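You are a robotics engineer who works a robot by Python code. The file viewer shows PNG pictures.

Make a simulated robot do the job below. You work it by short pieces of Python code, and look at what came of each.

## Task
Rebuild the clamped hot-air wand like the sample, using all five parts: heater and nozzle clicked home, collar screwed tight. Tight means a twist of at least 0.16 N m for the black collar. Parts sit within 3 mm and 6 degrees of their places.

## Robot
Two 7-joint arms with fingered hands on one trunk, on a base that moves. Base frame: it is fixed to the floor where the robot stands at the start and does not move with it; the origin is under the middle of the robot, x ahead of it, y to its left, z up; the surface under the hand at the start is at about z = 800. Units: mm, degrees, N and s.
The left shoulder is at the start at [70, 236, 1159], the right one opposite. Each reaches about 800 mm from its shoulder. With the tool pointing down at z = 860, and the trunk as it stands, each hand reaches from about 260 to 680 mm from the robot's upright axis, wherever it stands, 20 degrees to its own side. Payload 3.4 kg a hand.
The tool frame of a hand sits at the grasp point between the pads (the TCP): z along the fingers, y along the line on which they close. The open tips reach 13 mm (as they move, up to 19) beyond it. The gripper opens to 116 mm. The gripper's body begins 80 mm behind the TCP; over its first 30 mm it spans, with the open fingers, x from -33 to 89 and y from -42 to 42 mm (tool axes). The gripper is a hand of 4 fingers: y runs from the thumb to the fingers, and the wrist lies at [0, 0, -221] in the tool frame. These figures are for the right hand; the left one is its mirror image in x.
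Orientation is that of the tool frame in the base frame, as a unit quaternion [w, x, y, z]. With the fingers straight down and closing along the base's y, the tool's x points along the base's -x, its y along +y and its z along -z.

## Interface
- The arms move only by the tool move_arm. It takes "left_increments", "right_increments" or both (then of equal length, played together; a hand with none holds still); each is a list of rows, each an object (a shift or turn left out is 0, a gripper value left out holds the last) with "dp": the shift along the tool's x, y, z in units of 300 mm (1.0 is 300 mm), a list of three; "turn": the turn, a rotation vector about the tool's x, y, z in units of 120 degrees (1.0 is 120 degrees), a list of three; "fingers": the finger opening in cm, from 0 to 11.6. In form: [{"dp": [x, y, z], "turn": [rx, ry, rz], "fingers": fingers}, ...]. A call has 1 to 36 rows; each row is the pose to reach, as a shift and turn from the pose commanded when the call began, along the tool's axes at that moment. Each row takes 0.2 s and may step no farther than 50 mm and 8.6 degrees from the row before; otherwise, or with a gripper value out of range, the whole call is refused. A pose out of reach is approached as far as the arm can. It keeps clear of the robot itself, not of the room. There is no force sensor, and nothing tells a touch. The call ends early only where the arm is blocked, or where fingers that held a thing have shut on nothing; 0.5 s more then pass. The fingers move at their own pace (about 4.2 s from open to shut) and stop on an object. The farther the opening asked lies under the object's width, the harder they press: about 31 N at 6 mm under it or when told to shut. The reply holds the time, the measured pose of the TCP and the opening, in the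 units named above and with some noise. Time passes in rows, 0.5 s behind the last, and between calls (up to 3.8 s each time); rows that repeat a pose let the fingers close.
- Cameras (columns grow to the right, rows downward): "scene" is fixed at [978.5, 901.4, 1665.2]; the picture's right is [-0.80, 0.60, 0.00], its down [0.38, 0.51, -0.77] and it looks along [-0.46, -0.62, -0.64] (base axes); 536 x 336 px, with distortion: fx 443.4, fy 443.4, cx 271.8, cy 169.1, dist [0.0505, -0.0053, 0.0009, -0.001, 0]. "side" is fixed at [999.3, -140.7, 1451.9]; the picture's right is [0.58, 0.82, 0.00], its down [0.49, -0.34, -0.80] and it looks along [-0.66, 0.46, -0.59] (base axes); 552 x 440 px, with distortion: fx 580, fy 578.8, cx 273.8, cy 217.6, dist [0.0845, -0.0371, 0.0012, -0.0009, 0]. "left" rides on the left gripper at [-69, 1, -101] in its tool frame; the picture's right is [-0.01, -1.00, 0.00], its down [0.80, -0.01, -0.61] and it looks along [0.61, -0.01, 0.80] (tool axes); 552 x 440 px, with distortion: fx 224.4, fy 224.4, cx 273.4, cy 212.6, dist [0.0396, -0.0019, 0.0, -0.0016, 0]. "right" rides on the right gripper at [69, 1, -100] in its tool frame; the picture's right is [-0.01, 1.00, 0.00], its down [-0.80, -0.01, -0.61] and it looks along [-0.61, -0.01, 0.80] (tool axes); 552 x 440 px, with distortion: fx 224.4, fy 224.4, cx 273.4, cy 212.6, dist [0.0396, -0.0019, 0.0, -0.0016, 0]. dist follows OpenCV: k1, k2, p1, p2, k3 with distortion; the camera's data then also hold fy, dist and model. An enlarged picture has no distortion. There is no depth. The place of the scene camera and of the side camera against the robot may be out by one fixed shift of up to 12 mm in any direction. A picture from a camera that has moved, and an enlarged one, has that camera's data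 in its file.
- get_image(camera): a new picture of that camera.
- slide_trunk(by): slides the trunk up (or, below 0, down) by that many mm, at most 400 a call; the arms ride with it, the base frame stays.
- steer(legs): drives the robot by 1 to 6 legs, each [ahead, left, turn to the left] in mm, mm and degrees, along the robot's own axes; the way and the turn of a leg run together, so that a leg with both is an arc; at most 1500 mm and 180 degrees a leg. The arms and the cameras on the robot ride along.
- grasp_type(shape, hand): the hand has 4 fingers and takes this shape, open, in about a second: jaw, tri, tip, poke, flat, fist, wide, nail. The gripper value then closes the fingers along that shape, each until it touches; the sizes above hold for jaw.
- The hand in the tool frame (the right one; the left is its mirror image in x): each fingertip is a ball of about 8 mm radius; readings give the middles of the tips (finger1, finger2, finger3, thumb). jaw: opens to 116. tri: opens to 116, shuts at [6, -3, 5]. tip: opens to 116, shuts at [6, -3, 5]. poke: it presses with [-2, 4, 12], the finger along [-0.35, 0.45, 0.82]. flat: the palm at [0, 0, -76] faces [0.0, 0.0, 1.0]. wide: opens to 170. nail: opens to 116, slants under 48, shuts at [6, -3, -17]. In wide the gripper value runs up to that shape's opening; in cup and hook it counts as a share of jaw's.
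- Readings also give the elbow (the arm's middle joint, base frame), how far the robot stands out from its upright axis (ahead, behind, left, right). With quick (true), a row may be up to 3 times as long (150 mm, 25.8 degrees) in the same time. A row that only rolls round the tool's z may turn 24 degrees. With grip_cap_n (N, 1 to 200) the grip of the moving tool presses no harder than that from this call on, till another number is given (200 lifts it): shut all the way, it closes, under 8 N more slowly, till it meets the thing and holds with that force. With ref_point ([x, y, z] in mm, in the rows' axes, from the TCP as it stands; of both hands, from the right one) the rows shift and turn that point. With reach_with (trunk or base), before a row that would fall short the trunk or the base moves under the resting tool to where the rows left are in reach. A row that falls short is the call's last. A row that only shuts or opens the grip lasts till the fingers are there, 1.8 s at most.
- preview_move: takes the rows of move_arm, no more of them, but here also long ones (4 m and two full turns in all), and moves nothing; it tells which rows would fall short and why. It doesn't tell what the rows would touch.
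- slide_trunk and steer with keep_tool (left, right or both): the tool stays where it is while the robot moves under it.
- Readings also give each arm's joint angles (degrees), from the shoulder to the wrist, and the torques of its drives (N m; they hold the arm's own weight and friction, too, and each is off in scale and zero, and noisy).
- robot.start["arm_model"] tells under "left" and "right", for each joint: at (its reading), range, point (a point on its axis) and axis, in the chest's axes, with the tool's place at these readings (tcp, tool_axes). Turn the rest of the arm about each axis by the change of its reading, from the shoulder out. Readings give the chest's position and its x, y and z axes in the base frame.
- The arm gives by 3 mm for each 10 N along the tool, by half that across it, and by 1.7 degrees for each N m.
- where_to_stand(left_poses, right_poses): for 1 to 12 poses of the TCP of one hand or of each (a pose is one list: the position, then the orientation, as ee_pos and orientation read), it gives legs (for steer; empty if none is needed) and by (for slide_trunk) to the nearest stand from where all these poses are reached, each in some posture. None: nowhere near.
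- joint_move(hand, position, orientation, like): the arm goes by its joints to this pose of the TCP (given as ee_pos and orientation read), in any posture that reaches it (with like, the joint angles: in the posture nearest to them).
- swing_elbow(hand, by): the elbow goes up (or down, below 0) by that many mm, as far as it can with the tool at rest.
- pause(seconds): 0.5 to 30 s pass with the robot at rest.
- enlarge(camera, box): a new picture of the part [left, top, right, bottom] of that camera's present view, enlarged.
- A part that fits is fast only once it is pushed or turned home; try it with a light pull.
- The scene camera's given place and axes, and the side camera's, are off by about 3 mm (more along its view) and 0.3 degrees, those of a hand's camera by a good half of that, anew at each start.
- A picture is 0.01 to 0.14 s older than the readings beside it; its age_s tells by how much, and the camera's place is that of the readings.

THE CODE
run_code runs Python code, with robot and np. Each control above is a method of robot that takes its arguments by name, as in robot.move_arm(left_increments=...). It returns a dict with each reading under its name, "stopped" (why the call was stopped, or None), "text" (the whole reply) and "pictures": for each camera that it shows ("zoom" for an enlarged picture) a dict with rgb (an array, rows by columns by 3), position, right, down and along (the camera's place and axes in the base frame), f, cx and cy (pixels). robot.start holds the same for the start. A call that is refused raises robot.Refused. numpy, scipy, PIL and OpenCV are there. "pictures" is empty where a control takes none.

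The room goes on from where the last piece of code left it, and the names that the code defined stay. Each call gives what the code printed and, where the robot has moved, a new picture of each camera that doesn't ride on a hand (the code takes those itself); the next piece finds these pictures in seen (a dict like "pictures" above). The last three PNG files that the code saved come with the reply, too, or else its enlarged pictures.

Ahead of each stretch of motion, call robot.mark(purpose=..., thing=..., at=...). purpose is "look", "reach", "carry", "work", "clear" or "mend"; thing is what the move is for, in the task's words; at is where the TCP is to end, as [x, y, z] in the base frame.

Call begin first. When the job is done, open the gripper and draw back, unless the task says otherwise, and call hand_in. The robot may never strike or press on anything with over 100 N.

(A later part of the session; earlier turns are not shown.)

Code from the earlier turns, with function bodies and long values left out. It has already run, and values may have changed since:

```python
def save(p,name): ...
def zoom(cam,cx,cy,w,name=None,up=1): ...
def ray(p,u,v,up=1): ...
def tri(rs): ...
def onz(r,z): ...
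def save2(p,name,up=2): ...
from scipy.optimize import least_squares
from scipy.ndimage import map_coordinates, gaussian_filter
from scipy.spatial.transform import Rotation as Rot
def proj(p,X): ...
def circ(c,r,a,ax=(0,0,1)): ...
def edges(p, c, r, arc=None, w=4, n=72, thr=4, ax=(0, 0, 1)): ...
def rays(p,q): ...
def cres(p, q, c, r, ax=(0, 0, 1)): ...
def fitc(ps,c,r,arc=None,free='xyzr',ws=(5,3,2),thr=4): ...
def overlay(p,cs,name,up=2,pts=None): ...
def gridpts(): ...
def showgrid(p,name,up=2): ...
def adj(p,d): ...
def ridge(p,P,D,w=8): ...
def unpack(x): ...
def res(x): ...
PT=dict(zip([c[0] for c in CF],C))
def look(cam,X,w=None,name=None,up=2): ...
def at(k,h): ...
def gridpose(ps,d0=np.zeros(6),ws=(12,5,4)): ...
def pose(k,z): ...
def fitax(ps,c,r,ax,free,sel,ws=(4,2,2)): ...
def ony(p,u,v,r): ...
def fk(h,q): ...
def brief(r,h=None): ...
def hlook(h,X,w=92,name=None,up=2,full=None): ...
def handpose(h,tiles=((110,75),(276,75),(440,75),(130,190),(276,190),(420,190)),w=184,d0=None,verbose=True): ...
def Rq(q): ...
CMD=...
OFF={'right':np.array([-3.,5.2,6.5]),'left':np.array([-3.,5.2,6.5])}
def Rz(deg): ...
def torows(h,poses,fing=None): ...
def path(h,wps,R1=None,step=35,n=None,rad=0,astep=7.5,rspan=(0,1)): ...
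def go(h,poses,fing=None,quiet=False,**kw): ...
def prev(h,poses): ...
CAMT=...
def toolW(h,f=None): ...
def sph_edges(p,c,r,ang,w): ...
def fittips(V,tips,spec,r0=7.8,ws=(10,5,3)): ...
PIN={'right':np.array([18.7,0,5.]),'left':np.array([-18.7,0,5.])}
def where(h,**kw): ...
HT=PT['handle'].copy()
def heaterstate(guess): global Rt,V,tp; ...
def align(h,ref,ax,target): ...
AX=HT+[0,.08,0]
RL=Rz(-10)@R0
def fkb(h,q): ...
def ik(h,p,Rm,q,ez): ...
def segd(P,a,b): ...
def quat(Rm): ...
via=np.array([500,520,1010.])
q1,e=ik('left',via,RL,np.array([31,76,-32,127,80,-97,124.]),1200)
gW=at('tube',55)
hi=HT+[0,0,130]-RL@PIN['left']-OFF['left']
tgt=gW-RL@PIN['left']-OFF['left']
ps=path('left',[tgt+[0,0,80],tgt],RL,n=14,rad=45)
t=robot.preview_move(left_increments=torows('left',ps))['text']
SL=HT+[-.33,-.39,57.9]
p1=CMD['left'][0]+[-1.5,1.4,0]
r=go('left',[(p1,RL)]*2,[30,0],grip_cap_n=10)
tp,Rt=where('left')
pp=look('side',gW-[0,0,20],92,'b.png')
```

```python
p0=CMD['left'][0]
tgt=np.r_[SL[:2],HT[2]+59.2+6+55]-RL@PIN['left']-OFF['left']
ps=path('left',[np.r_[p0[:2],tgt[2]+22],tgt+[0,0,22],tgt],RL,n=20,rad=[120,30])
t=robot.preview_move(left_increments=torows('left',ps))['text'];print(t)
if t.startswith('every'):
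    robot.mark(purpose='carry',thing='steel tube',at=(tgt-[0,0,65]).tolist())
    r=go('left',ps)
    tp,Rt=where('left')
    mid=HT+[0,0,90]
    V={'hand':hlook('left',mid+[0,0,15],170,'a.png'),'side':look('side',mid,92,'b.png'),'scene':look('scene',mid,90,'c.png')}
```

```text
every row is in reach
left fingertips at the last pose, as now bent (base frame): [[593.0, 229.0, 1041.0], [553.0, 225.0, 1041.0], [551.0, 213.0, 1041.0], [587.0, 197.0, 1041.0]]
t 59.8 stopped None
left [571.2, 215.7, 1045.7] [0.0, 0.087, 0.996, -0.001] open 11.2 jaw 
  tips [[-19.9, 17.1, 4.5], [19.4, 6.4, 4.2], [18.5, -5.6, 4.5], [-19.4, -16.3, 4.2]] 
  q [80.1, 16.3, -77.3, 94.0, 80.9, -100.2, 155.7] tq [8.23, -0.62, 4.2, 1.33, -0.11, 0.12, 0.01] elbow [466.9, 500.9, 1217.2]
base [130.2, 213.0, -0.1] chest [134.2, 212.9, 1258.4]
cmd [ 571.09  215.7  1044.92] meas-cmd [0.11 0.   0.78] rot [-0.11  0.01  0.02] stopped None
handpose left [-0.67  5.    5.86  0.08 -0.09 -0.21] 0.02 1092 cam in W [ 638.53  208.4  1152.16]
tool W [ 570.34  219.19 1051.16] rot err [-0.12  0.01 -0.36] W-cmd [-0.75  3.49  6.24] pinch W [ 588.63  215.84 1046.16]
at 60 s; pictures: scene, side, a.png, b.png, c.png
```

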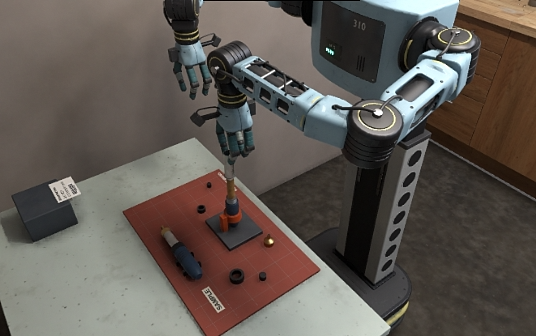

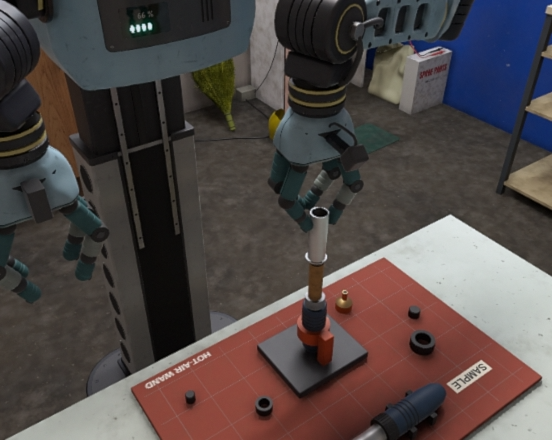

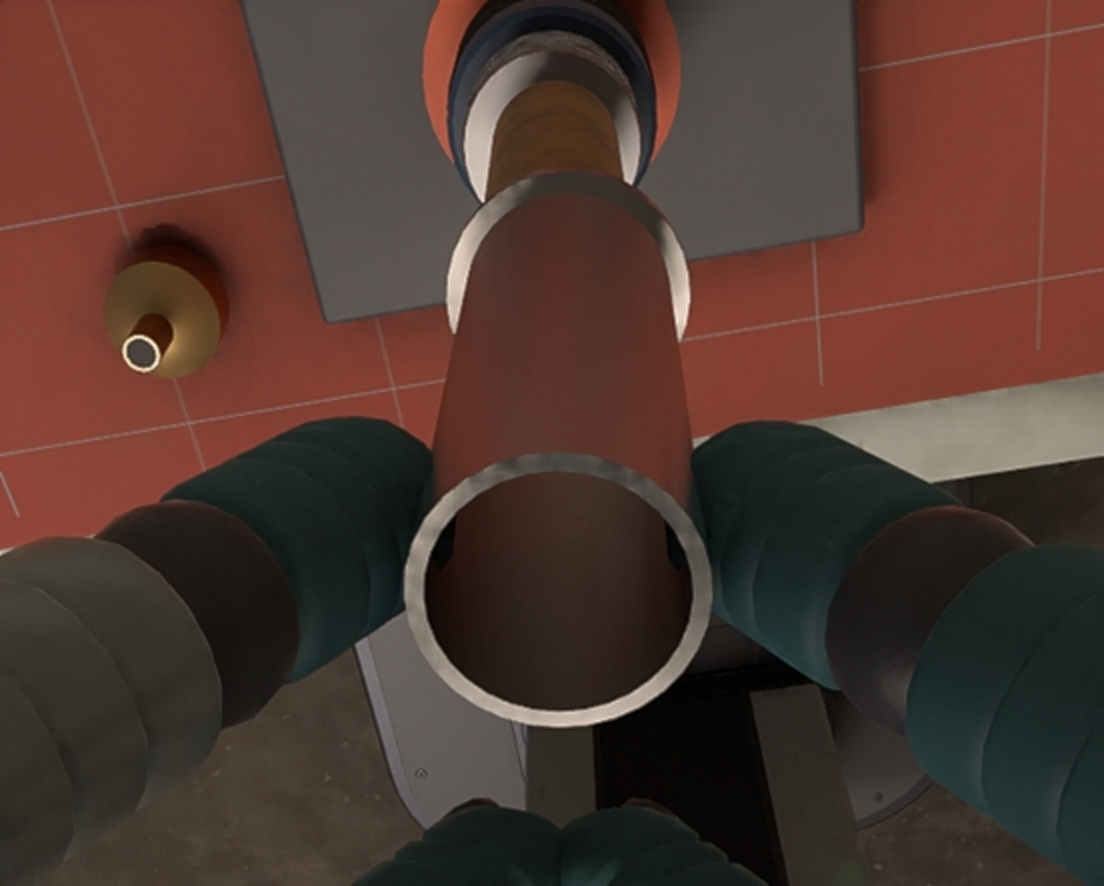

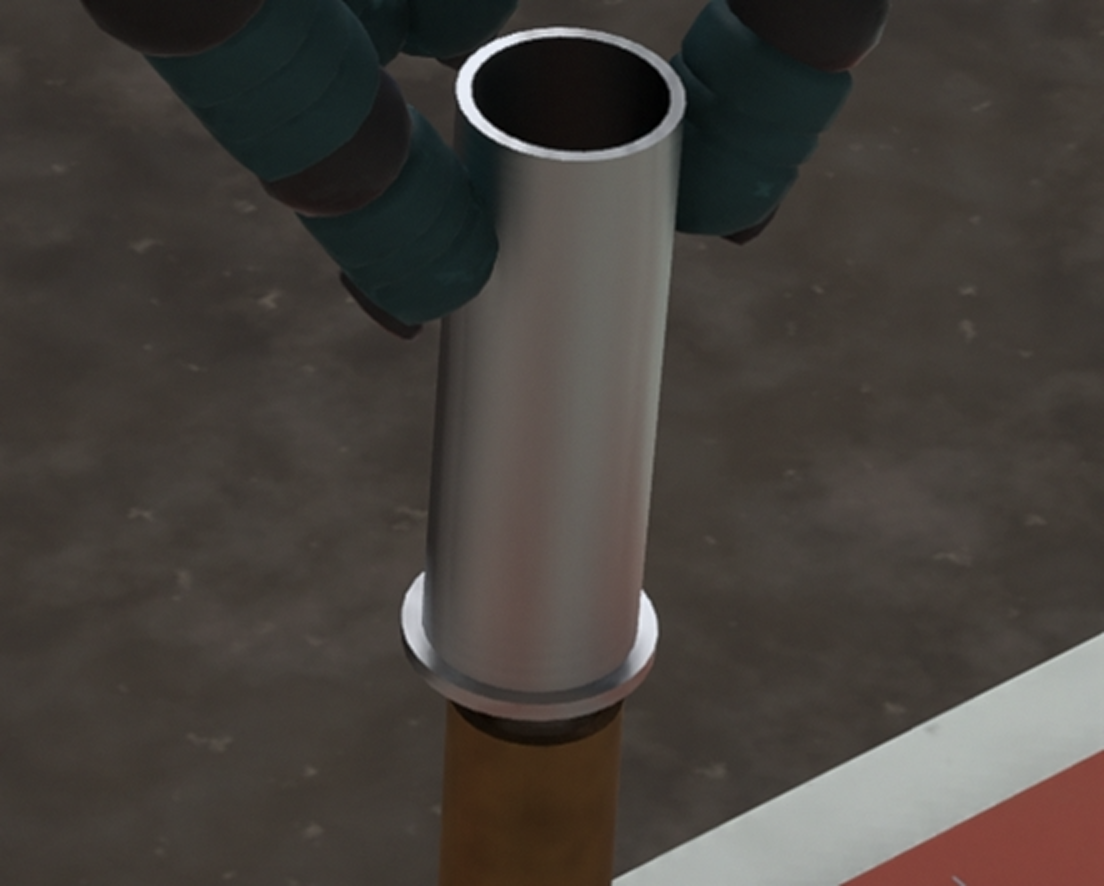

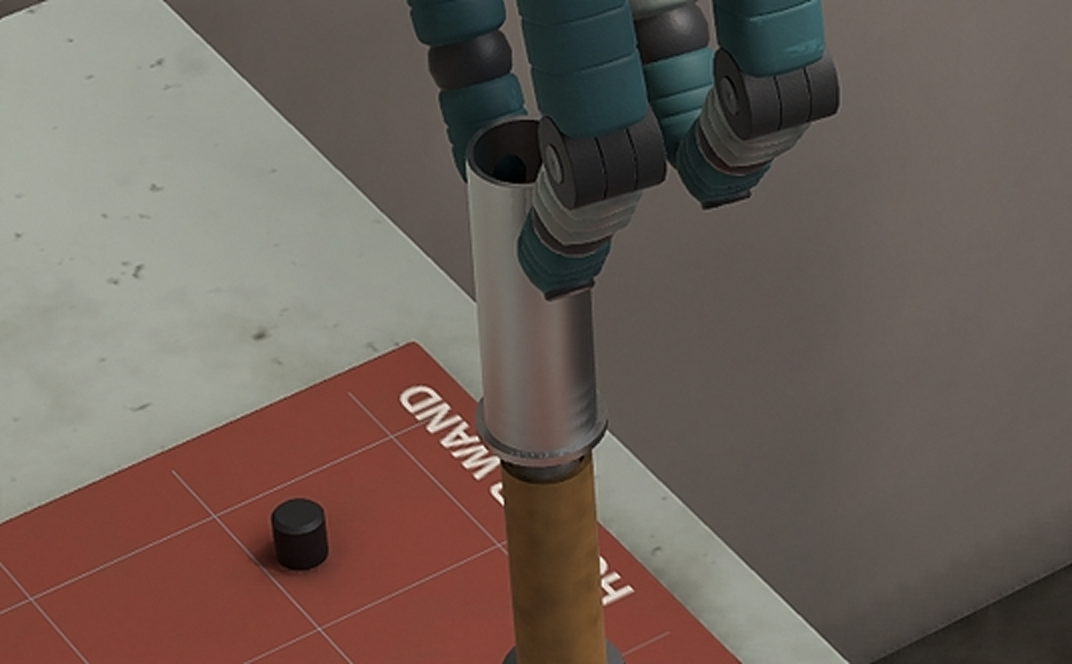

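```python
def line_edges(p,P,D,w,thr=4):
    q=proj(p,P);t=proj(p,P+D*0.1)-q;nn=np.c_[t[:,1],-t[:,0]];nn/=np.linalg.norm(nn,axis=1)[:,None]
    if '_g' not in p: p['_g']=gaussian_filter(np.asarray(p['rgb'],float),(0.7,0.7,0))
    s=np.arange(-w,w+.01,0.25);out=[];H,W=p['_g'].shape[:2]
    for qi,ni in zip(q,nn):
        Q=qi+np.outer(s,ni)
        if Q.min()<1 or Q[:,0].max()>W-2 or Q[:,1].max()>H-2: continue
        v=np.stack([map_coordinates(p['_g'][...,k],[Q[:,1],Q[:,0]],order=1) for k in range(3)],1)
        g=np.linalg.norm(v[4:]-v[:-4],axis=1);i=int(np.argmax(g))
        if g[i]<thr or i==0 or i==len(g)-1: continue
        lo=max(0,i-3);hi=min(len(g),i+4);ww=np.clip(g[lo:hi]-0.6*g[i],0,None)
        out.append(qi+ni*(s[2:-2][lo:hi]@ww/ww.sum()))
    return np.array(out).reshape(-1,2)
def fitcyl(spec,b,ax,r,tilt=True,ws=(5,3,2)):
    x=np.r_[b[:2],ax[:2]/ax[2]*100,r];z0=b[2]
    def geo(x):
        a=np.r_[x[2:4]/100,1];return np.r_[x[:2],z0],a/np.linalg.norm(a)
    for w in ws:
        b,a=geo(x);E=[]
        for p,h0,h1 in spec:
            v=p['position']-b;v=v-a*(a@v);dist=np.linalg.norm(v);v/=dist;n=np.cross(a,v);sn=x[4]/dist
            for sg in (1,-1):
                P=b+np.outer(np.linspace(h0,h1,30),a)+x[4]*(sn*v+sg*np.sqrt(1-sn*sn)*n)
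                e=line_edges(p,P,a,w)
                if len(e): E.append(rays(p,e))
        def f(x):
            b,a=geo(x);r=[]
            for o,d in E:
                n=np.cross(d,a);n/=np.linalg.norm(n,axis=1)[:,None];r.append(np.abs(n@(o-b))-x[4])
            return np.r_[np.concatenate(r),x[2:4]*(0 if tilt else 100)]
        s=least_squares(f,x,loss='soft_l1',f_scale=.05);x=s.x
    return (*geo(x),x[4],np.median(abs(s.fun)))
t0=tri([ray(V['hand'],558,587,2),ray(V['side'],570,94,2)]);print(t0)
top=fitc([V['hand'],V['side']],t0[0],9.5,ws=(4,2,2));print(top,top[0][:3]-SL)
top2=fitc([V['hand'],V['side']],top[0][:3],11,ws=(3,2,2));print(top2,top2[0][:3]-SL)
fl=fitc(list(V.values()),np.r_[SL[:2]+[0,-.7],top[0][2]-68],13,(-80,80),ws=(4,2,2),free='xy');print('flange',fl,fl[0][:3]-SL)
bot,ax,rr,e=fitcyl([(V['side'],8,45),(V['scene'],8,30),(V['hand'],15,45)],fl[0][:3],top[0][:3]-fl[0][:3],11);print('tube',bot-SL,np.degrees(ax[:2]),rr,e,'top',bot+68*ax-SL)
sb,sa,rr,e=fitcyl([(V['side'],-18,-3),(V['scene'],-40,-3)],SL,np.array([0,0,1.]),9.05,False);print('sleeve',sb-SL,rr,e)
overlay(V['side'],[(bot+68*ax,11,ax),(bot,13,ax),(sb,9.05)],'a.png')
```

```text
(array([ 589.22,  216.05, 1059.09]), [0.36, 0.36])
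(array([ 588.66,  216.34, 1059.01,    9.56]), 0.32, [72, 70]) [ 0.09  0.11 75.5 ]
(array([ 588.58,  216.35, 1058.91,   10.98]), 0.38, [72, 72]) [ 0.    0.12 75.41]
flange (array([588.55, 215.04, 991.01,  13.  ]), 0.41, [51, 65, 67]) [-0.03 -1.19  7.5 ]
tube [-0.32 -1.13  7.5 ] [0.14 1.1 ] 11.014028933178535 0.029350397641068504 top [-0.15  0.18 75.49]
sleeve [-0.05 -0.03  0.  ] 9.002949108404609 0.04105219332122623
at 60 s; pictures: a.png
```

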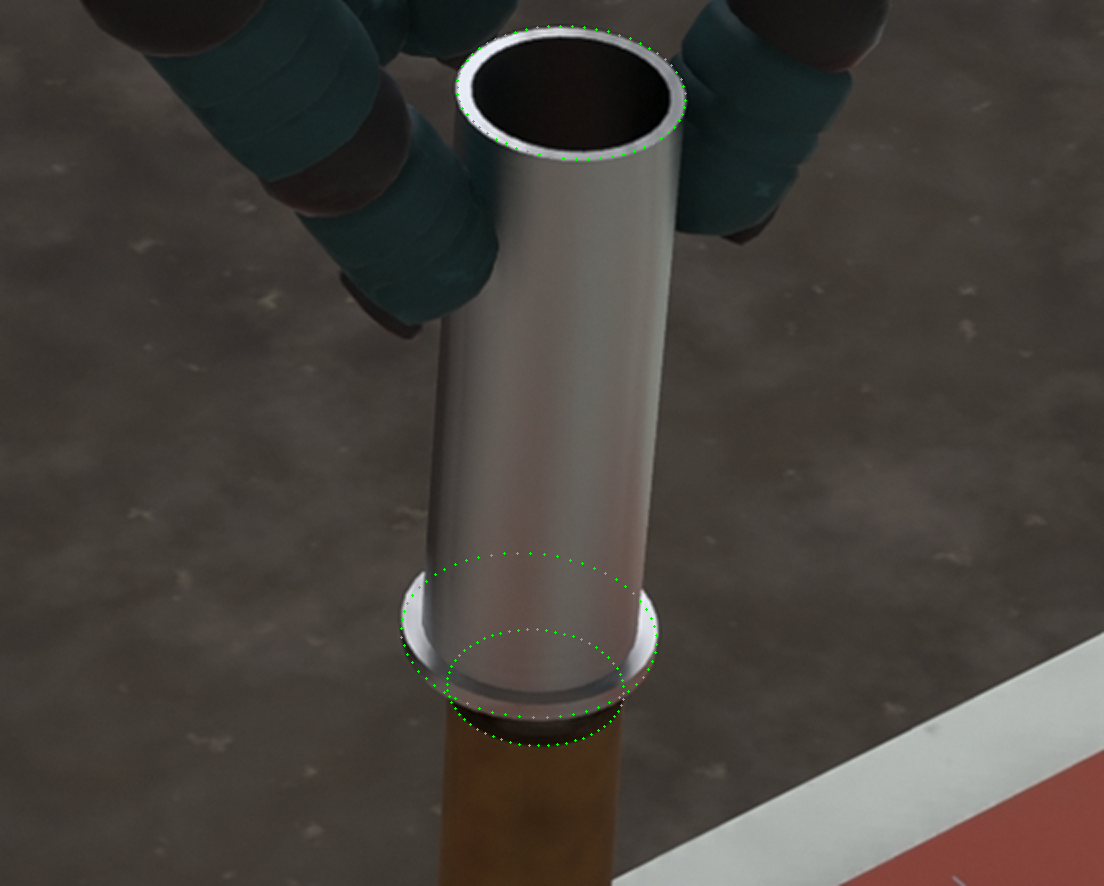

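```python
SL=sb.copy()
p1,R1=align('left',bot,ax,SL+[0,0,1.5])
r=go('left',path('left',[p1],R1,n=3),quiet=True)
def tubestate(zb,names=('a.png','b.png','c.png')):
    global V,tp,Rt
    tp,Rt=where('left');mid=np.r_[HT[:2],zb+28]
    V={'hand':hlook('left',mid+[0,0,12],170,names[0]),'side':look('side',mid,92,names[1]),'scene':look('scene',mid,90,names[2])}
    top=fitc([V['hand'],V['side']],tp+Rt@TOPT,9.53,ws=(3,2,2));print('top',top[0][:3]-HT,top[1:], 'in tool',Rt.T@(top[0][:3]-tp),TOPT)
    bot,ax,rr,e=fitcyl([(V['side'],8,45),(V['scene'],8,30),(V['hand'],15,45)],top[0][:3]-[0,0,68],np.array([0,0,1.]),11)
    print('tube bottom-HT',bot-HT,'-SL',bot-SL,np.degrees(ax[:2]),rr,e)
    return bot,ax
TOPT=Rt.T@(top[0][:3]-tp)
bot,ax=tubestate(SL[2]+1.5,(None,'b.png','c.png'))
```

```text
cmd [ 571.2   215.64 1038.93] meas-cmd [ 1.4  -0.04  0.37] rot [ 0.17  0.26 -0.1 ] stopped None
handpose left [-0.99  5.77  6.62 -0.04  0.01 -0.2 ] 0.019 1126 cam in W [ 638.61  206.47 1145.72]
tool W [ 570.22  219.24 1045.07] rot err [-0.15  0.28 -0.42] W-cmd [-0.98  3.6   6.14] pinch W [ 588.5   215.96 1039.98]
top [ -0.43  -0.36 127.07] (0.21, [72, 72]) in tool [-18.45   0.5   -7.68] [-18.54   0.48  -7.85]
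tube bottom-HT [-0.81 -0.39 59.07] -SL [-0.43  0.03  1.17] [0.25 0.02] 11.013337831666416 0.02482541985088016
at 61 s; pictures: scene, side, b.png, c.png
```

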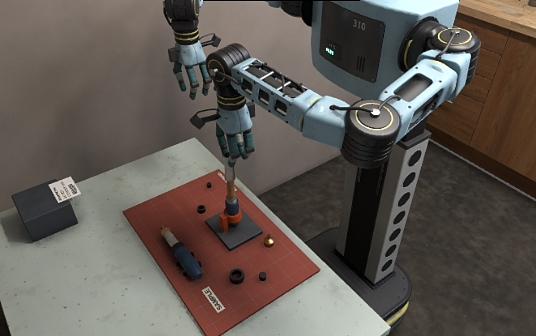

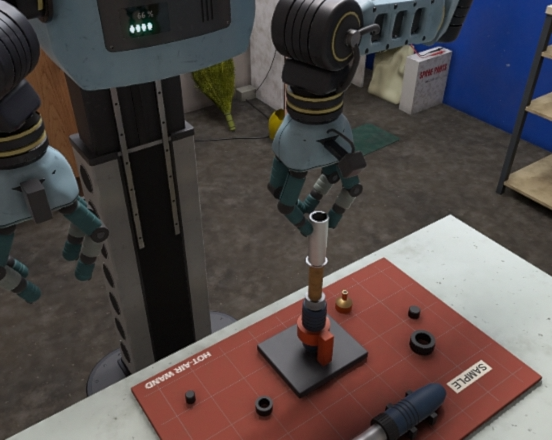

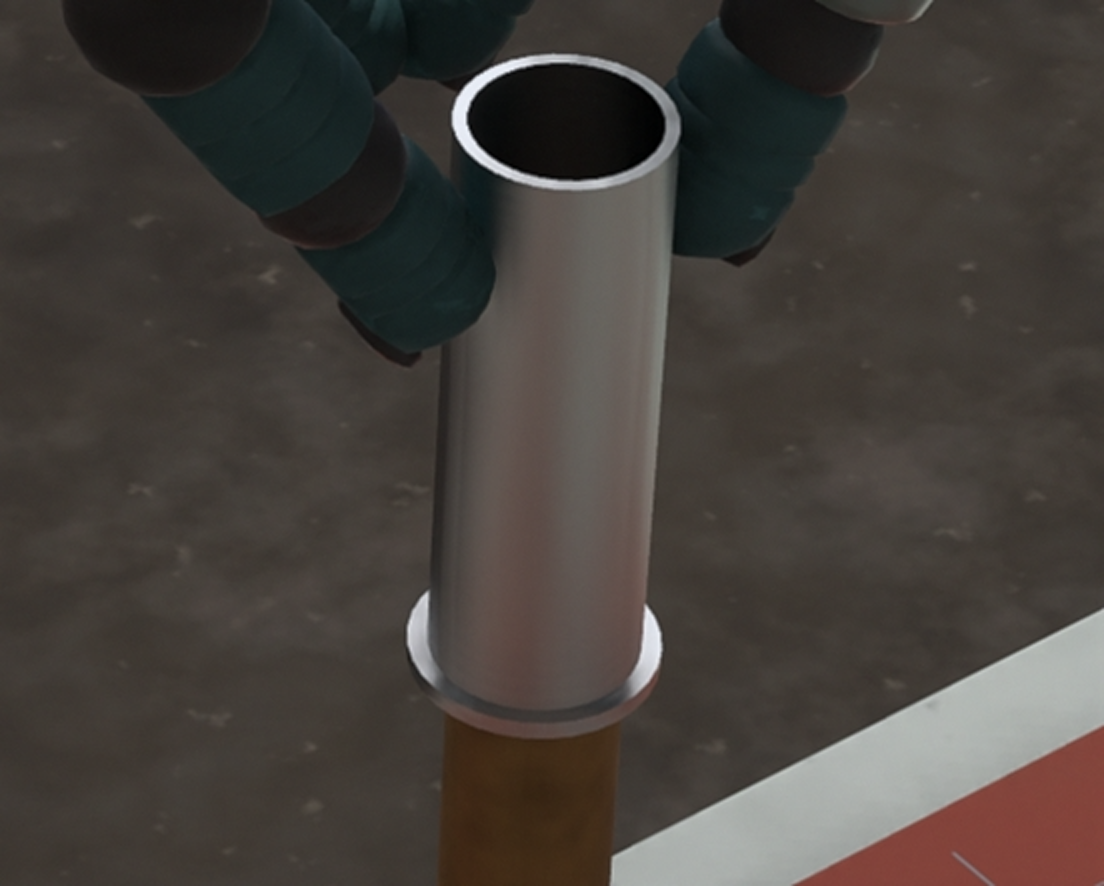

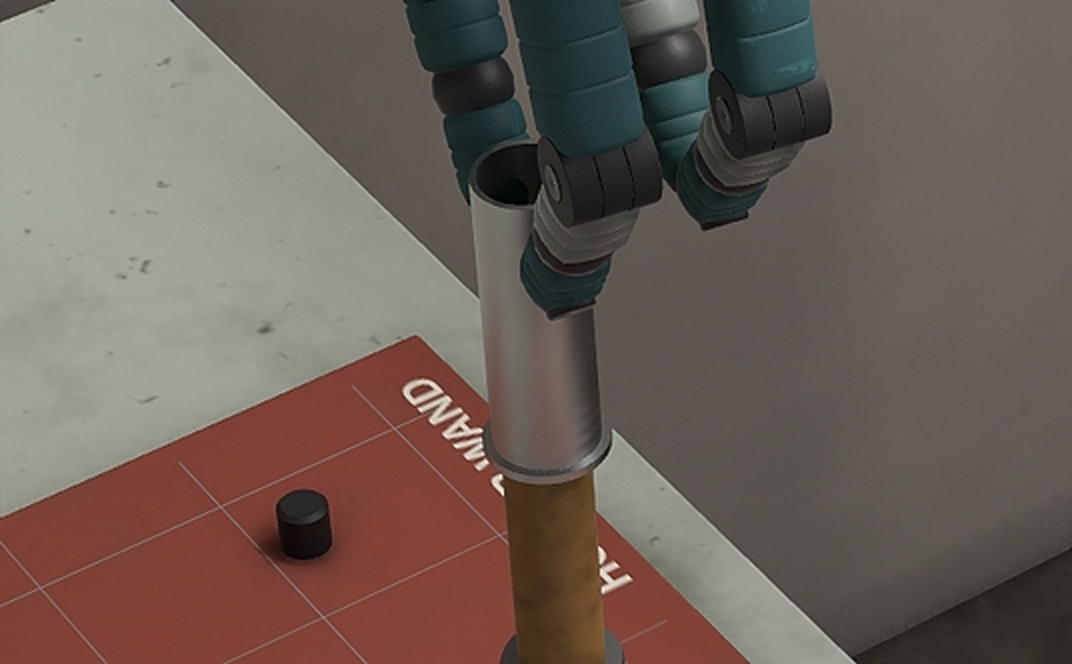

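```python
p0,R1=CMD['left']
r=go('left',[(p0+d,R1) for d in np.array([[.43,0,-.2],[.43,0,-1.2],[.43,0,-3],[.43,0,-5.5]])],quiet=True)
bot,ax=tubestate(SL[2]-4,(None,'b.png','c.png'))
if bot[2]-SL[2]<-3.7:
    p0,R1=CMD['left'];h=bot[2]-HT[2];mid=bot+34*ax
    p1=p0+np.r_[AX[:2]-mid[:2],-h]
    r=go('left',path('left',[p1],R1,n=10))
    bot,ax=tubestate(HT[2])
```

```text
cmd [ 571.63  215.64 1033.43] meas-cmd [1.27 0.46 2.57] rot [ 0.03 -0.07 -0.1 ] stopped None
handpose left [-0.8   4.26  6.31  0.04 -0.07 -0.26] 0.02 1145 cam in W [ 638.4   206.86 1143.31]
tool W [ 570.7   219.73 1042.21] rot err [-0.04 -0.12 -0.35] W-cmd [-0.93  4.09  8.78] pinch W [ 589.02  216.48 1037.24]
top [ -0.66  -0.16 124.41] (0.19, [30, 27]) in tool [-17.85   0.09  -7.78] [-18.54   0.48  -7.85]
tube bottom-HT [-0.06 -0.08 56.41] -SL [ 0.33  0.34 -1.49] [-0.02 -0.21] 11.008580602277377 0.020729164830304292
at 62 s; pictures: scene, side, b.png, c.png
```

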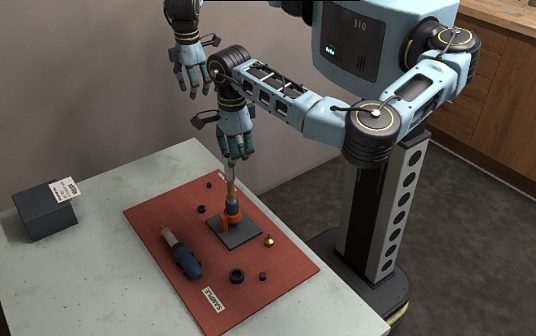

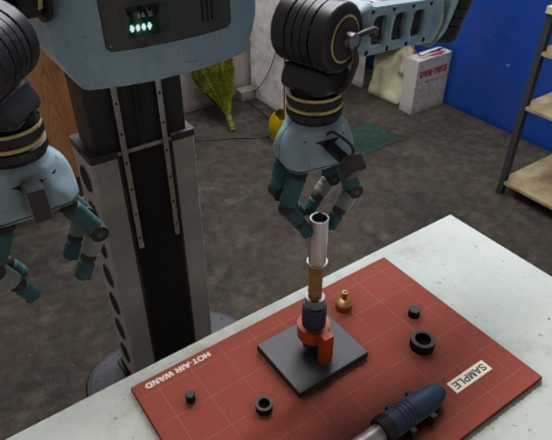

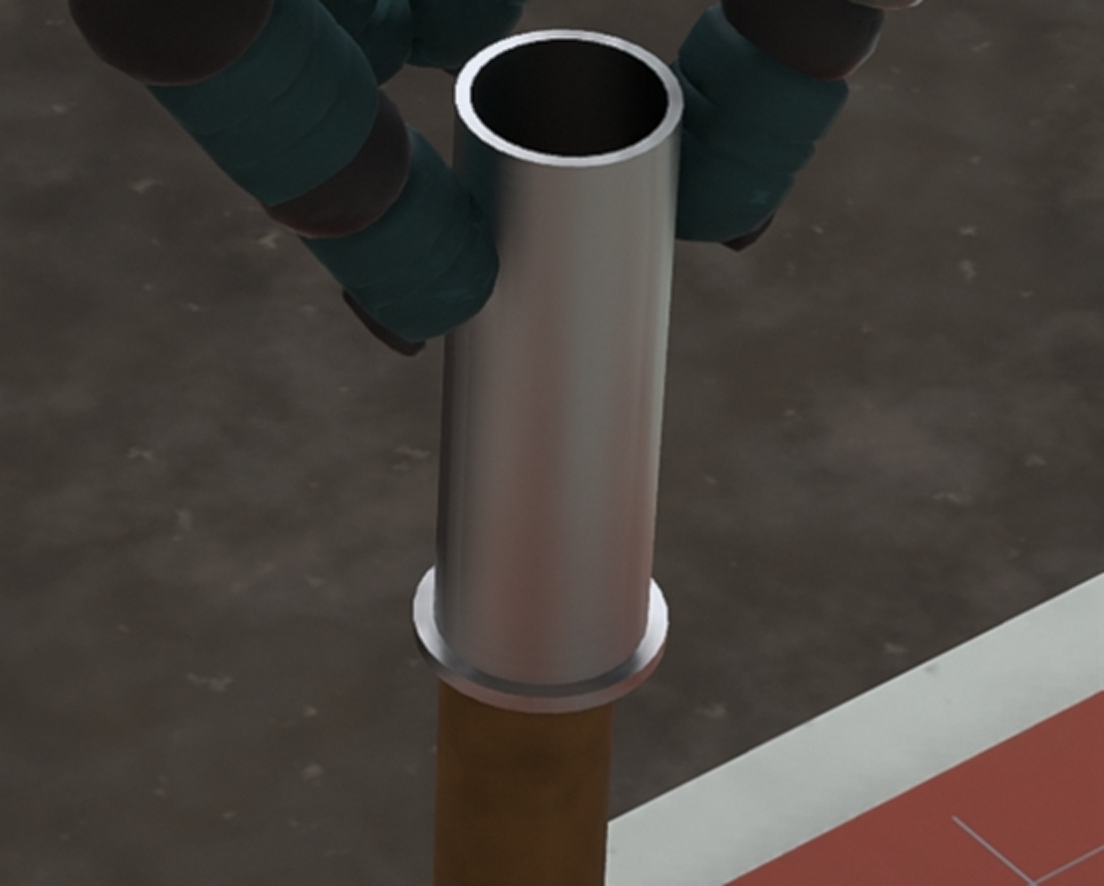

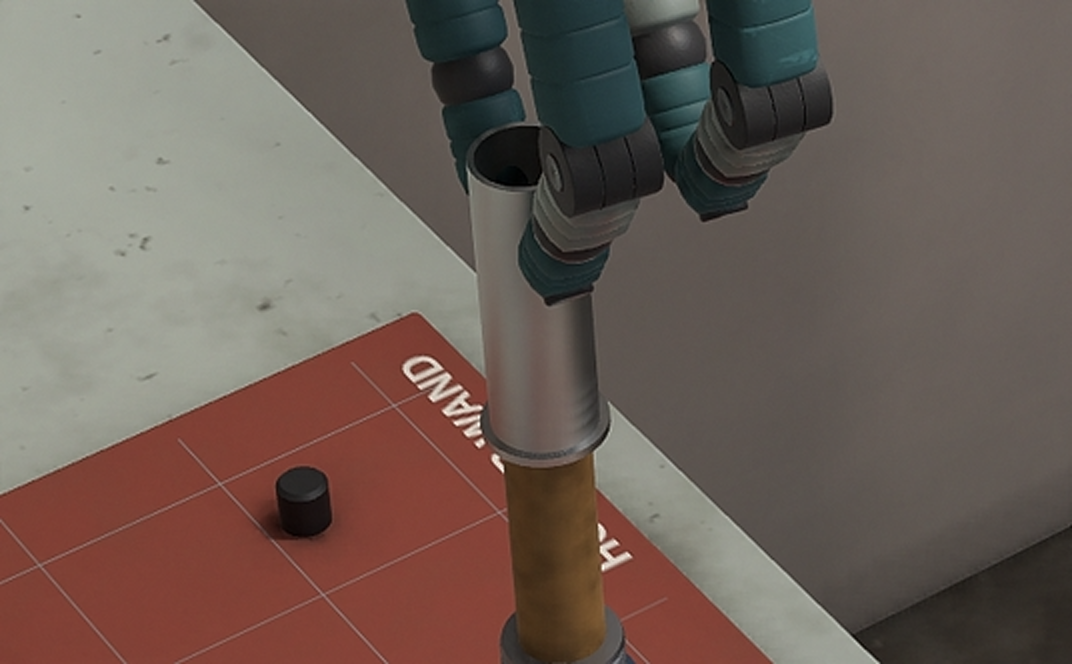

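```python
brief(r,'left')
t0=tri([ray(V['side'],569,98,2),ray(V['scene'],517,158,2)]);print(t0)
top=fitc([V['hand'],V['side']],t0[0],9.53,ws=(4,2,2));print(top,top[0][:3]-SL, Rt.T@(top[0][:3]-tp))
sb,sa,rr,e=fitcyl([(V['side'],-25,-5),(V['scene'],-45,-5)],SL,np.array([0,0,1.]),9.05,False);print('sleeve',sb-SL,rr,e)
ps2=look('side',HT+[0,0,35],92,'a.png');pc2=look('scene',HT+[0,0,35],90)
sb,sa,rr,e=fitcyl([(ps2,-50,-5),(pc2,-50,-5)],SL,np.array([0,0,1.]),9.05);print('sleeve',sb-SL,np.degrees(sa[:2]),rr,e)
b2,a2,rr,e=fitcyl([(V['side'],8,45),(V['scene'],8,30)],top[0][:3]-[0,0,68],np.array([0,0,1.]),11);print('tube',b2-SL,np.degrees(a2[:2]),rr,e)
hlook('left',SL,92,'b.png');
```

```text
t 61.9 stopped None
left [572.9, 216.1, 1036.0] [0.001, 0.088, 0.996, 0.01] open 11.2 jaw 
  tips [[-18.5, 16.0, 4.0], [19.4, 6.4, 4.2], [18.5, -5.6, 4.5], [-19.4, -16.3, 4.2]] 
  q [79.6, 15.6, -78.4, 93.2, 79.8, -100.1, 155.6] tq [6.39, -0.92, 2.66, 0.83, 0.16, 0.28, -0.03] elbow [468.5, 495.7, 1214.3]
base [130.2, 213.0, -0.1] chest [133.3, 213.3, 1257.5]
(array([ 589.76,  215.88, 1051.6 ]), [0.46, 0.46])
(array([ 588.97,  216.25, 1051.54,    9.61]), 0.15, [72, 72]) [ 0.45  0.05 68.03] [-18.6    0.04  -9.3 ]
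sleeve [-0.19 -0.47  0.  ] 9.014056434390541 0.0683883984568725
sleeve [-0.35 -0.65  0.  ] [-0.39 -0.72] 9.03723807547019 0.03426887243073562
tube [0.34 0.35 0.03] [-0.04 -0.23] 11.006468545924841 0.023197532667014187
at 62 s; pictures: a.png, b.png
```

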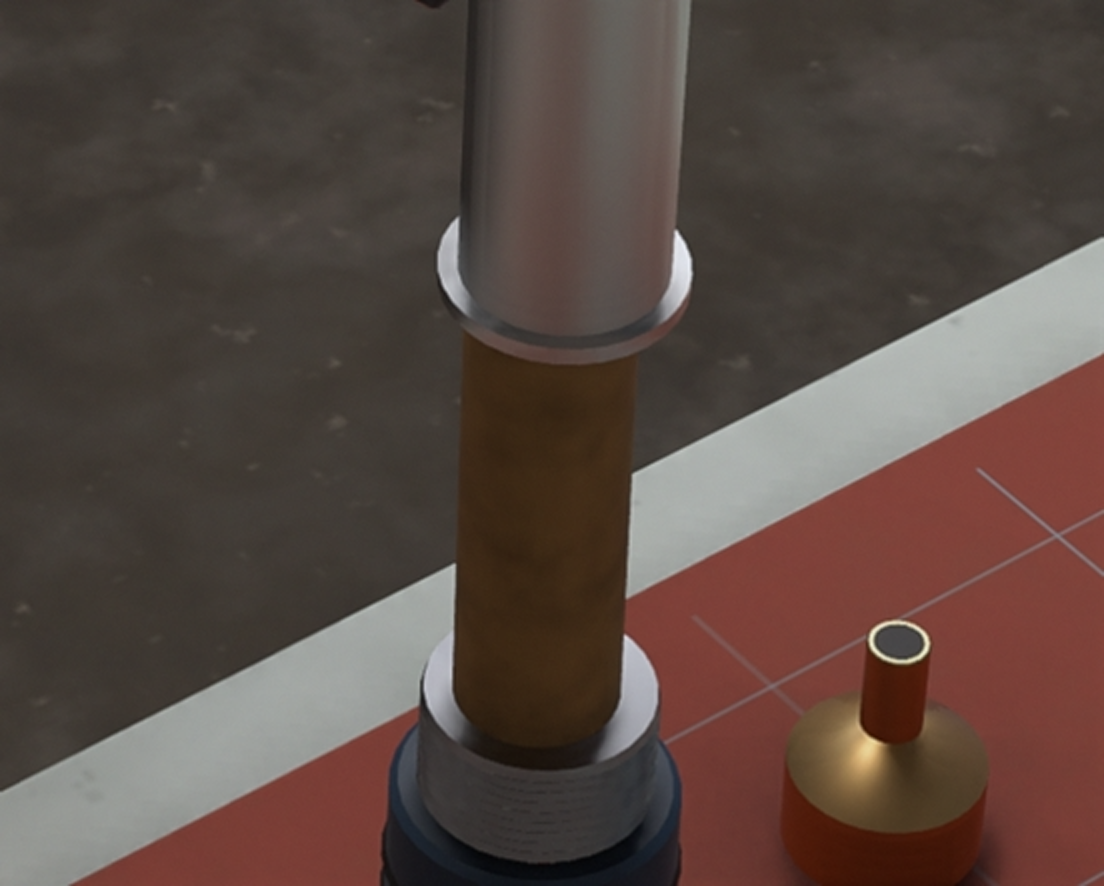

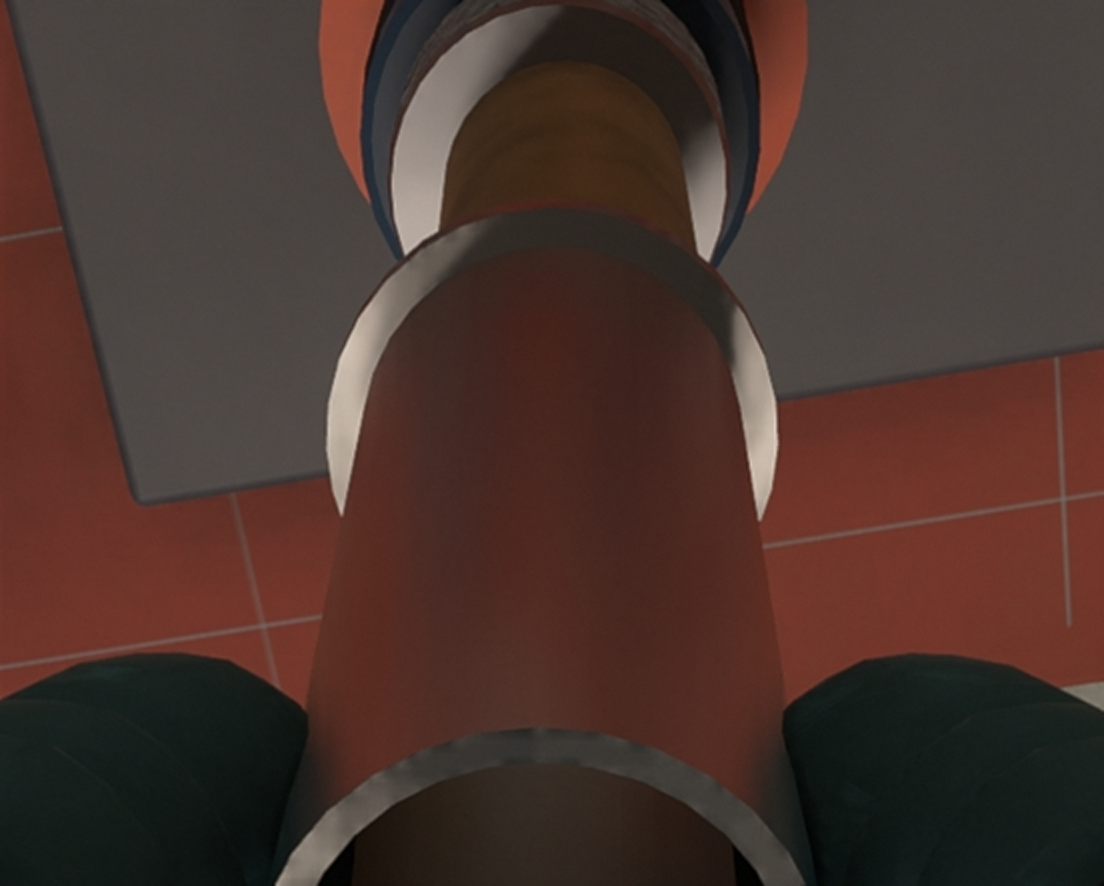

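```python
p0,R1=CMD['left']
robot.mark(purpose='mend',thing='steel tube',at=(p0+[-.2,-.25,5]).tolist())
r=go('left',[(p0+d,R1) for d in np.array([[0,0,2],[-.1,-.1,4],[-.2,-.25,5]])],quiet=True)
def tubestate(zb,names=('a.png','b.png','c.png')):
    global V,tp,Rt,TOPT,sb
    tp,Rt=where('left');mid=np.r_[HT[:2],zb+31]
    V={'hand':hlook('left',mid+[0,0,12],170,names[0]),'side':look('side',mid,92,names[1]),'scene':look('scene',mid,90,names[2])}
    top=max((fitc([V['hand'],V['side']],tp+Rt@TOPT+[0,0,dz],9.55,ws=(3,2,2),free='xyz') for dz in(-1.2,-.6,0,.6,1.2,1.8)),key=lambda t:sum(t[2])-60*t[1])
    TOPT=Rt.T@(top[0][:3]-tp);print('top',top[0][:3]-HT,top[1:], 'in tool',TOPT)
    bot,ax,rr,e=fitcyl([(V['side'],8,45),(V['scene'],8,30),(V['hand'],15,45)],top[0][:3]-[0,0,68],np.array([0,0,1.]),11)
    print('tube bottom-HT',bot-HT,'-SL',bot-SL,np.degrees(ax[:2]),rr,e)
    if zb>HT[2]+30:
        ps2=look('side',HT+[0,0,35],92);pc2=look('scene',HT+[0,0,35],90);hh=zb-SL[2]-8
        sb,sa,rr,e=fitcyl([(ps2,-50,hh),(pc2,-50,hh)],SL,np.array([0,0,1.]),9.05);print('sleeve-SL',sb-SL,np.degrees(sa[:2]),rr,e,'tube-sleeve',bot-sb)
    return bot,ax
TOPT=np.array([-18.5,.3,-8.4])
bot,ax=tubestate(SL[2]+1,(None,'b.png','c.png'))
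```

```text
cmd [ 571.43  215.39 1038.43] meas-cmd [-0.33 -0.39 -0.03] rot [ 0.17  0.26 -0.1 ] stopped None
handpose left [-0.85  3.49  4.74  0.12 -0.01 -0.19] 0.02 1179 cam in W [ 638.35  206.59 1144.54]
tool W [ 570.18  219.71 1043.79] rot err [ 0.08  0.15 -0.39] W-cmd [-1.25  4.33  5.36] pinch W [ 588.48  216.46 1038.72]
top [ -0.51  -0.7  126.43] (0.35, [60, 72]) in tool [-18.56  -0.28  -8.32]
tube bottom-HT [-0.88  0.59 58.43] -SL [-0.49  1.01  0.53] [ 0.21 -1.14] 11.006073180263845 0.022766765107627762
sleeve-SL [0.   0.07 0.  ] [-0.01 -0.03] 9.042086895014577 0.039602370452398894 tube-sleeve [-0.49  0.94  0.53]
at 63 s; pictures: scene, side, b.png, c.png
```

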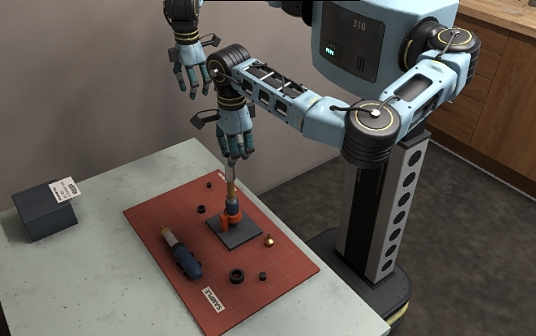

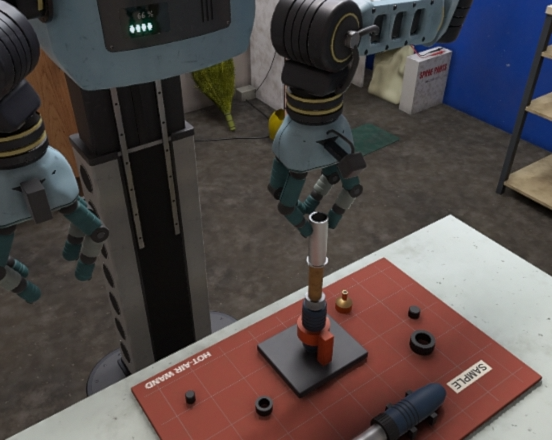

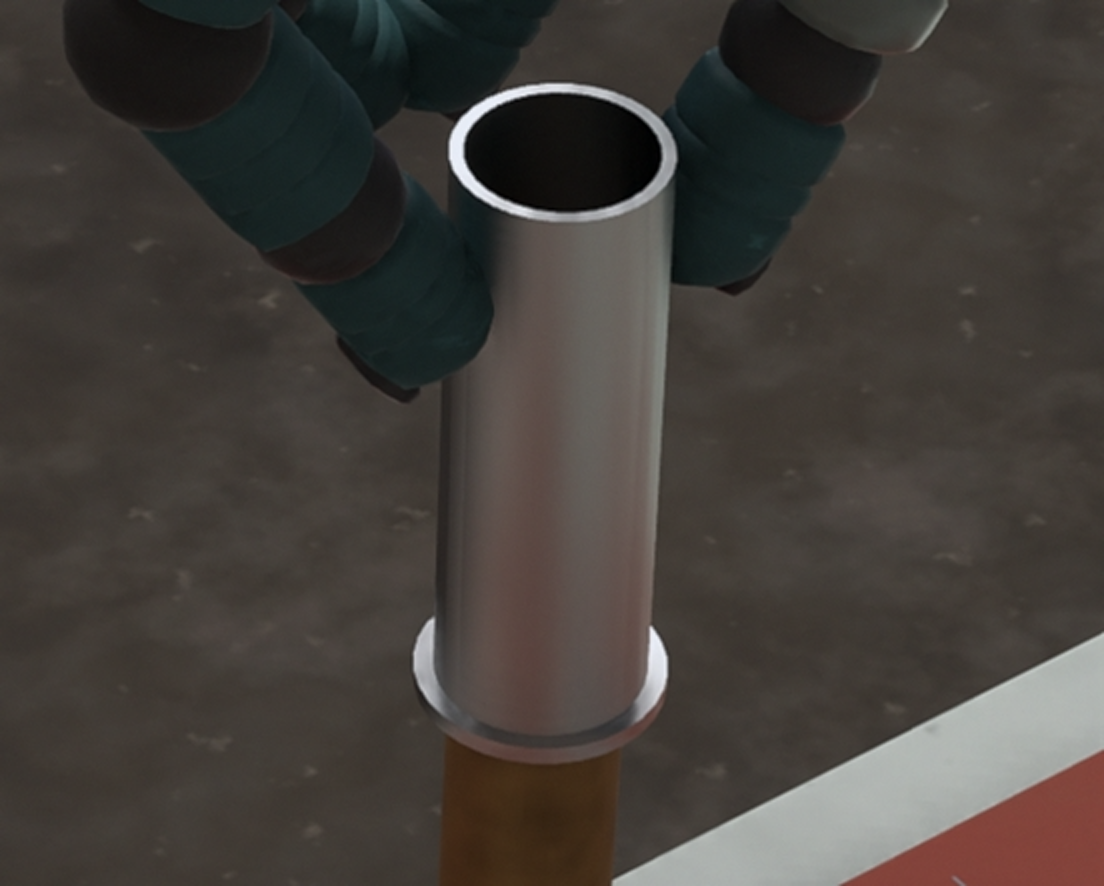

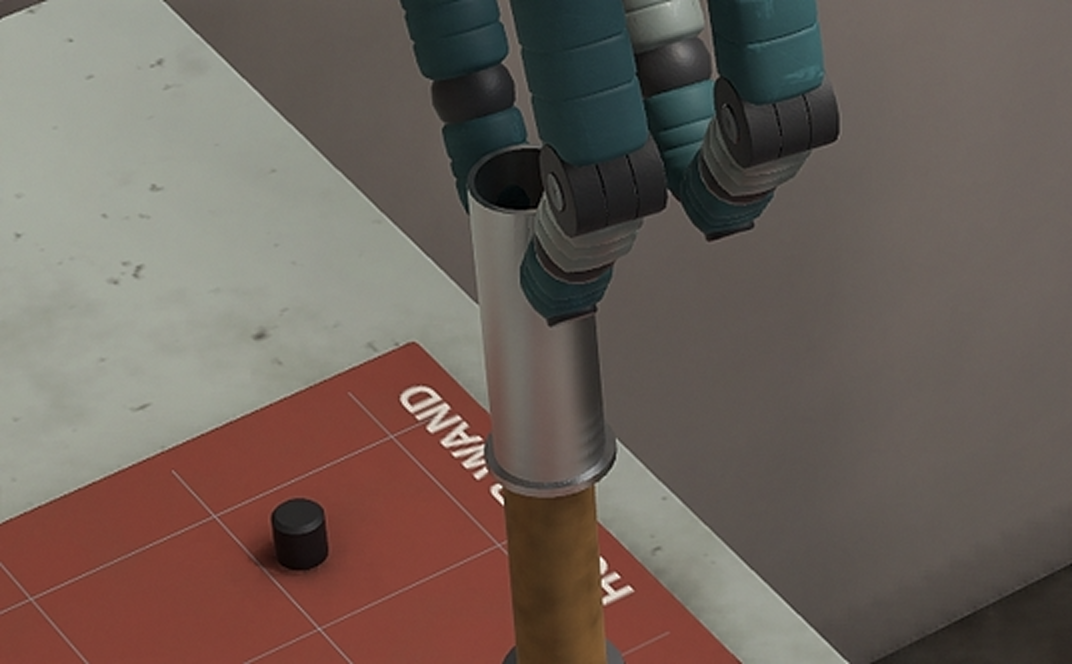

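```python
p0,R1=CMD['left']
r=go('left',[(p0+d,R1) for d in np.array([[.35,-.8,-.3],[.35,-.8,-.6]])],quiet=True)
bot,ax=tubestate(SL[2]+1,(None,'b.png',None))
```

```text
cmd [ 571.78  214.59 1037.83] meas-cmd [0.42 1.21 0.07] rot [ 0.17  0.26 -0.1 ] stopped None
handpose left [-2.17  4.33  7.37  0.06 -0.08 -0.17] 0.019 1166 cam in W [ 638.73  206.03 1144.17]
tool W [ 570.47  219.18 1043.48] rot err [ 0.09  0.2  -0.39] W-cmd [-1.31  4.59  5.65] pinch W [ 588.77  215.93 1038.39]
top [ -0.14  -1.3  126.16] (0.37, [72, 71]) in tool [-18.64  -0.32  -8.38]
tube bottom-HT [-0.41  0.03 58.16] -SL [-0.03  0.45  0.26] [ 0.02 -1.08] 11.008317919481225 0.022545361197971125
sleeve-SL [-0.03  0.01  0.  ] [-0.08 -0.07] 9.036798806002 0.04174121021486066 tube-sleeve [0.   0.44 0.26]
at 63 s; pictures: scene, side, b.png
```

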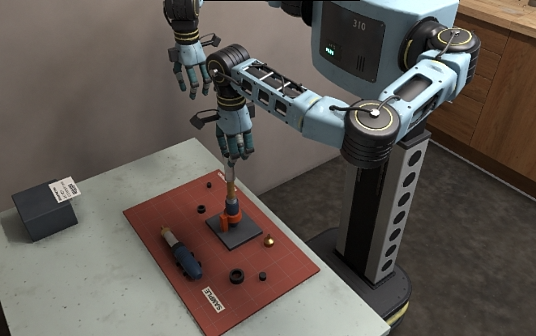

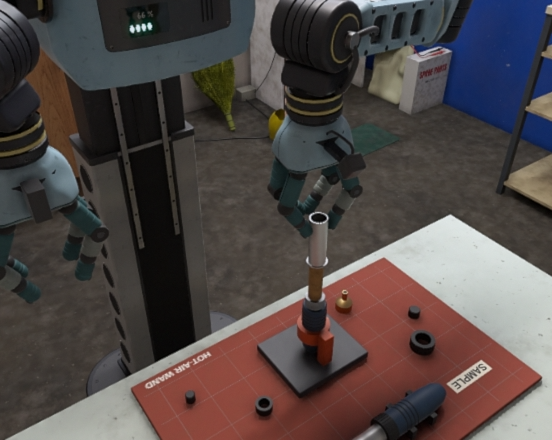

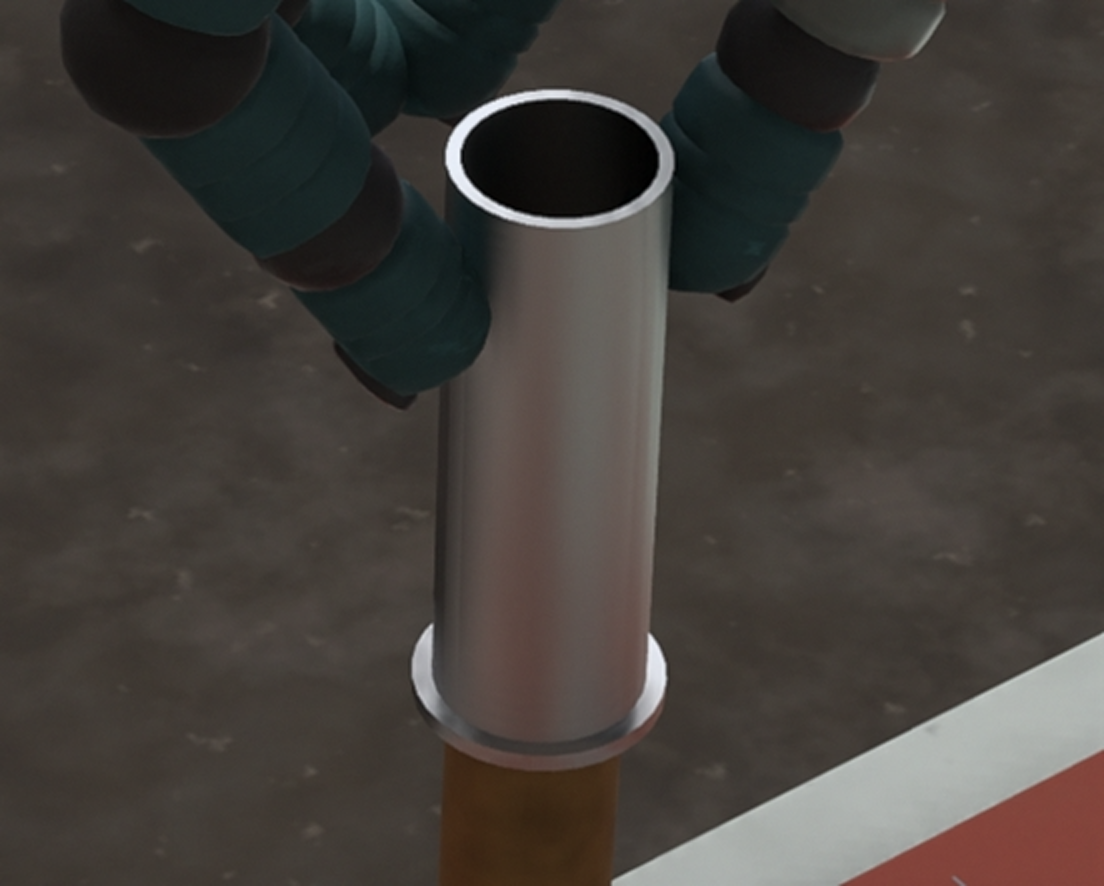

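```python
p0,R1=CMD['left']
robot.mark(purpose='carry',thing='steel tube',at=(p0+[.3,1,-58]).tolist())
r=go('left',[(p0+d,R1) for d in np.array([[-.05,-.55,0],[-.05,-.55,-.2],[-.05,-.55,-.7],[-.05,-.55,-1.3],[-.05,-.55,-2.2]])],quiet=True)
bot,ax=tubestate(SL[2]-1,(None,'b.png',None))
```

```text
cmd [ 571.73  214.04 1035.63] meas-cmd [-0.13 -1.74  0.37] rot [ 0.16  0.15 -0.1 ] stopped None
handpose left [-1.12  3.61  6.26  0.1  -0.05 -0.26] 0.02 1110 cam in W [ 638.38  204.41 1143.16]
tool W [ 570.29  217.53 1042.35] rot err [ 0.08  0.11 -0.38] W-cmd [-1.44  3.5   6.72] pinch W [ 588.59  214.29 1037.3 ]
top [ -0.48  -3.49 125.79] (0.47, [61, 53]) in tool [-18.6   -0.88  -9.12]
tube bottom-HT [-0.55 -1.03 57.79] -SL [-0.17 -0.62 -0.11] [-0.7  -2.84] 10.999499688794447 0.030967977711052086
sleeve-SL [0.38 1.53 0.  ] [0.33 1.38] 9.04578258144986 0.03562651987448184 tube-sleeve [-0.55 -2.15 -0.11]
at 65 s; pictures: scene, side, b.png
```

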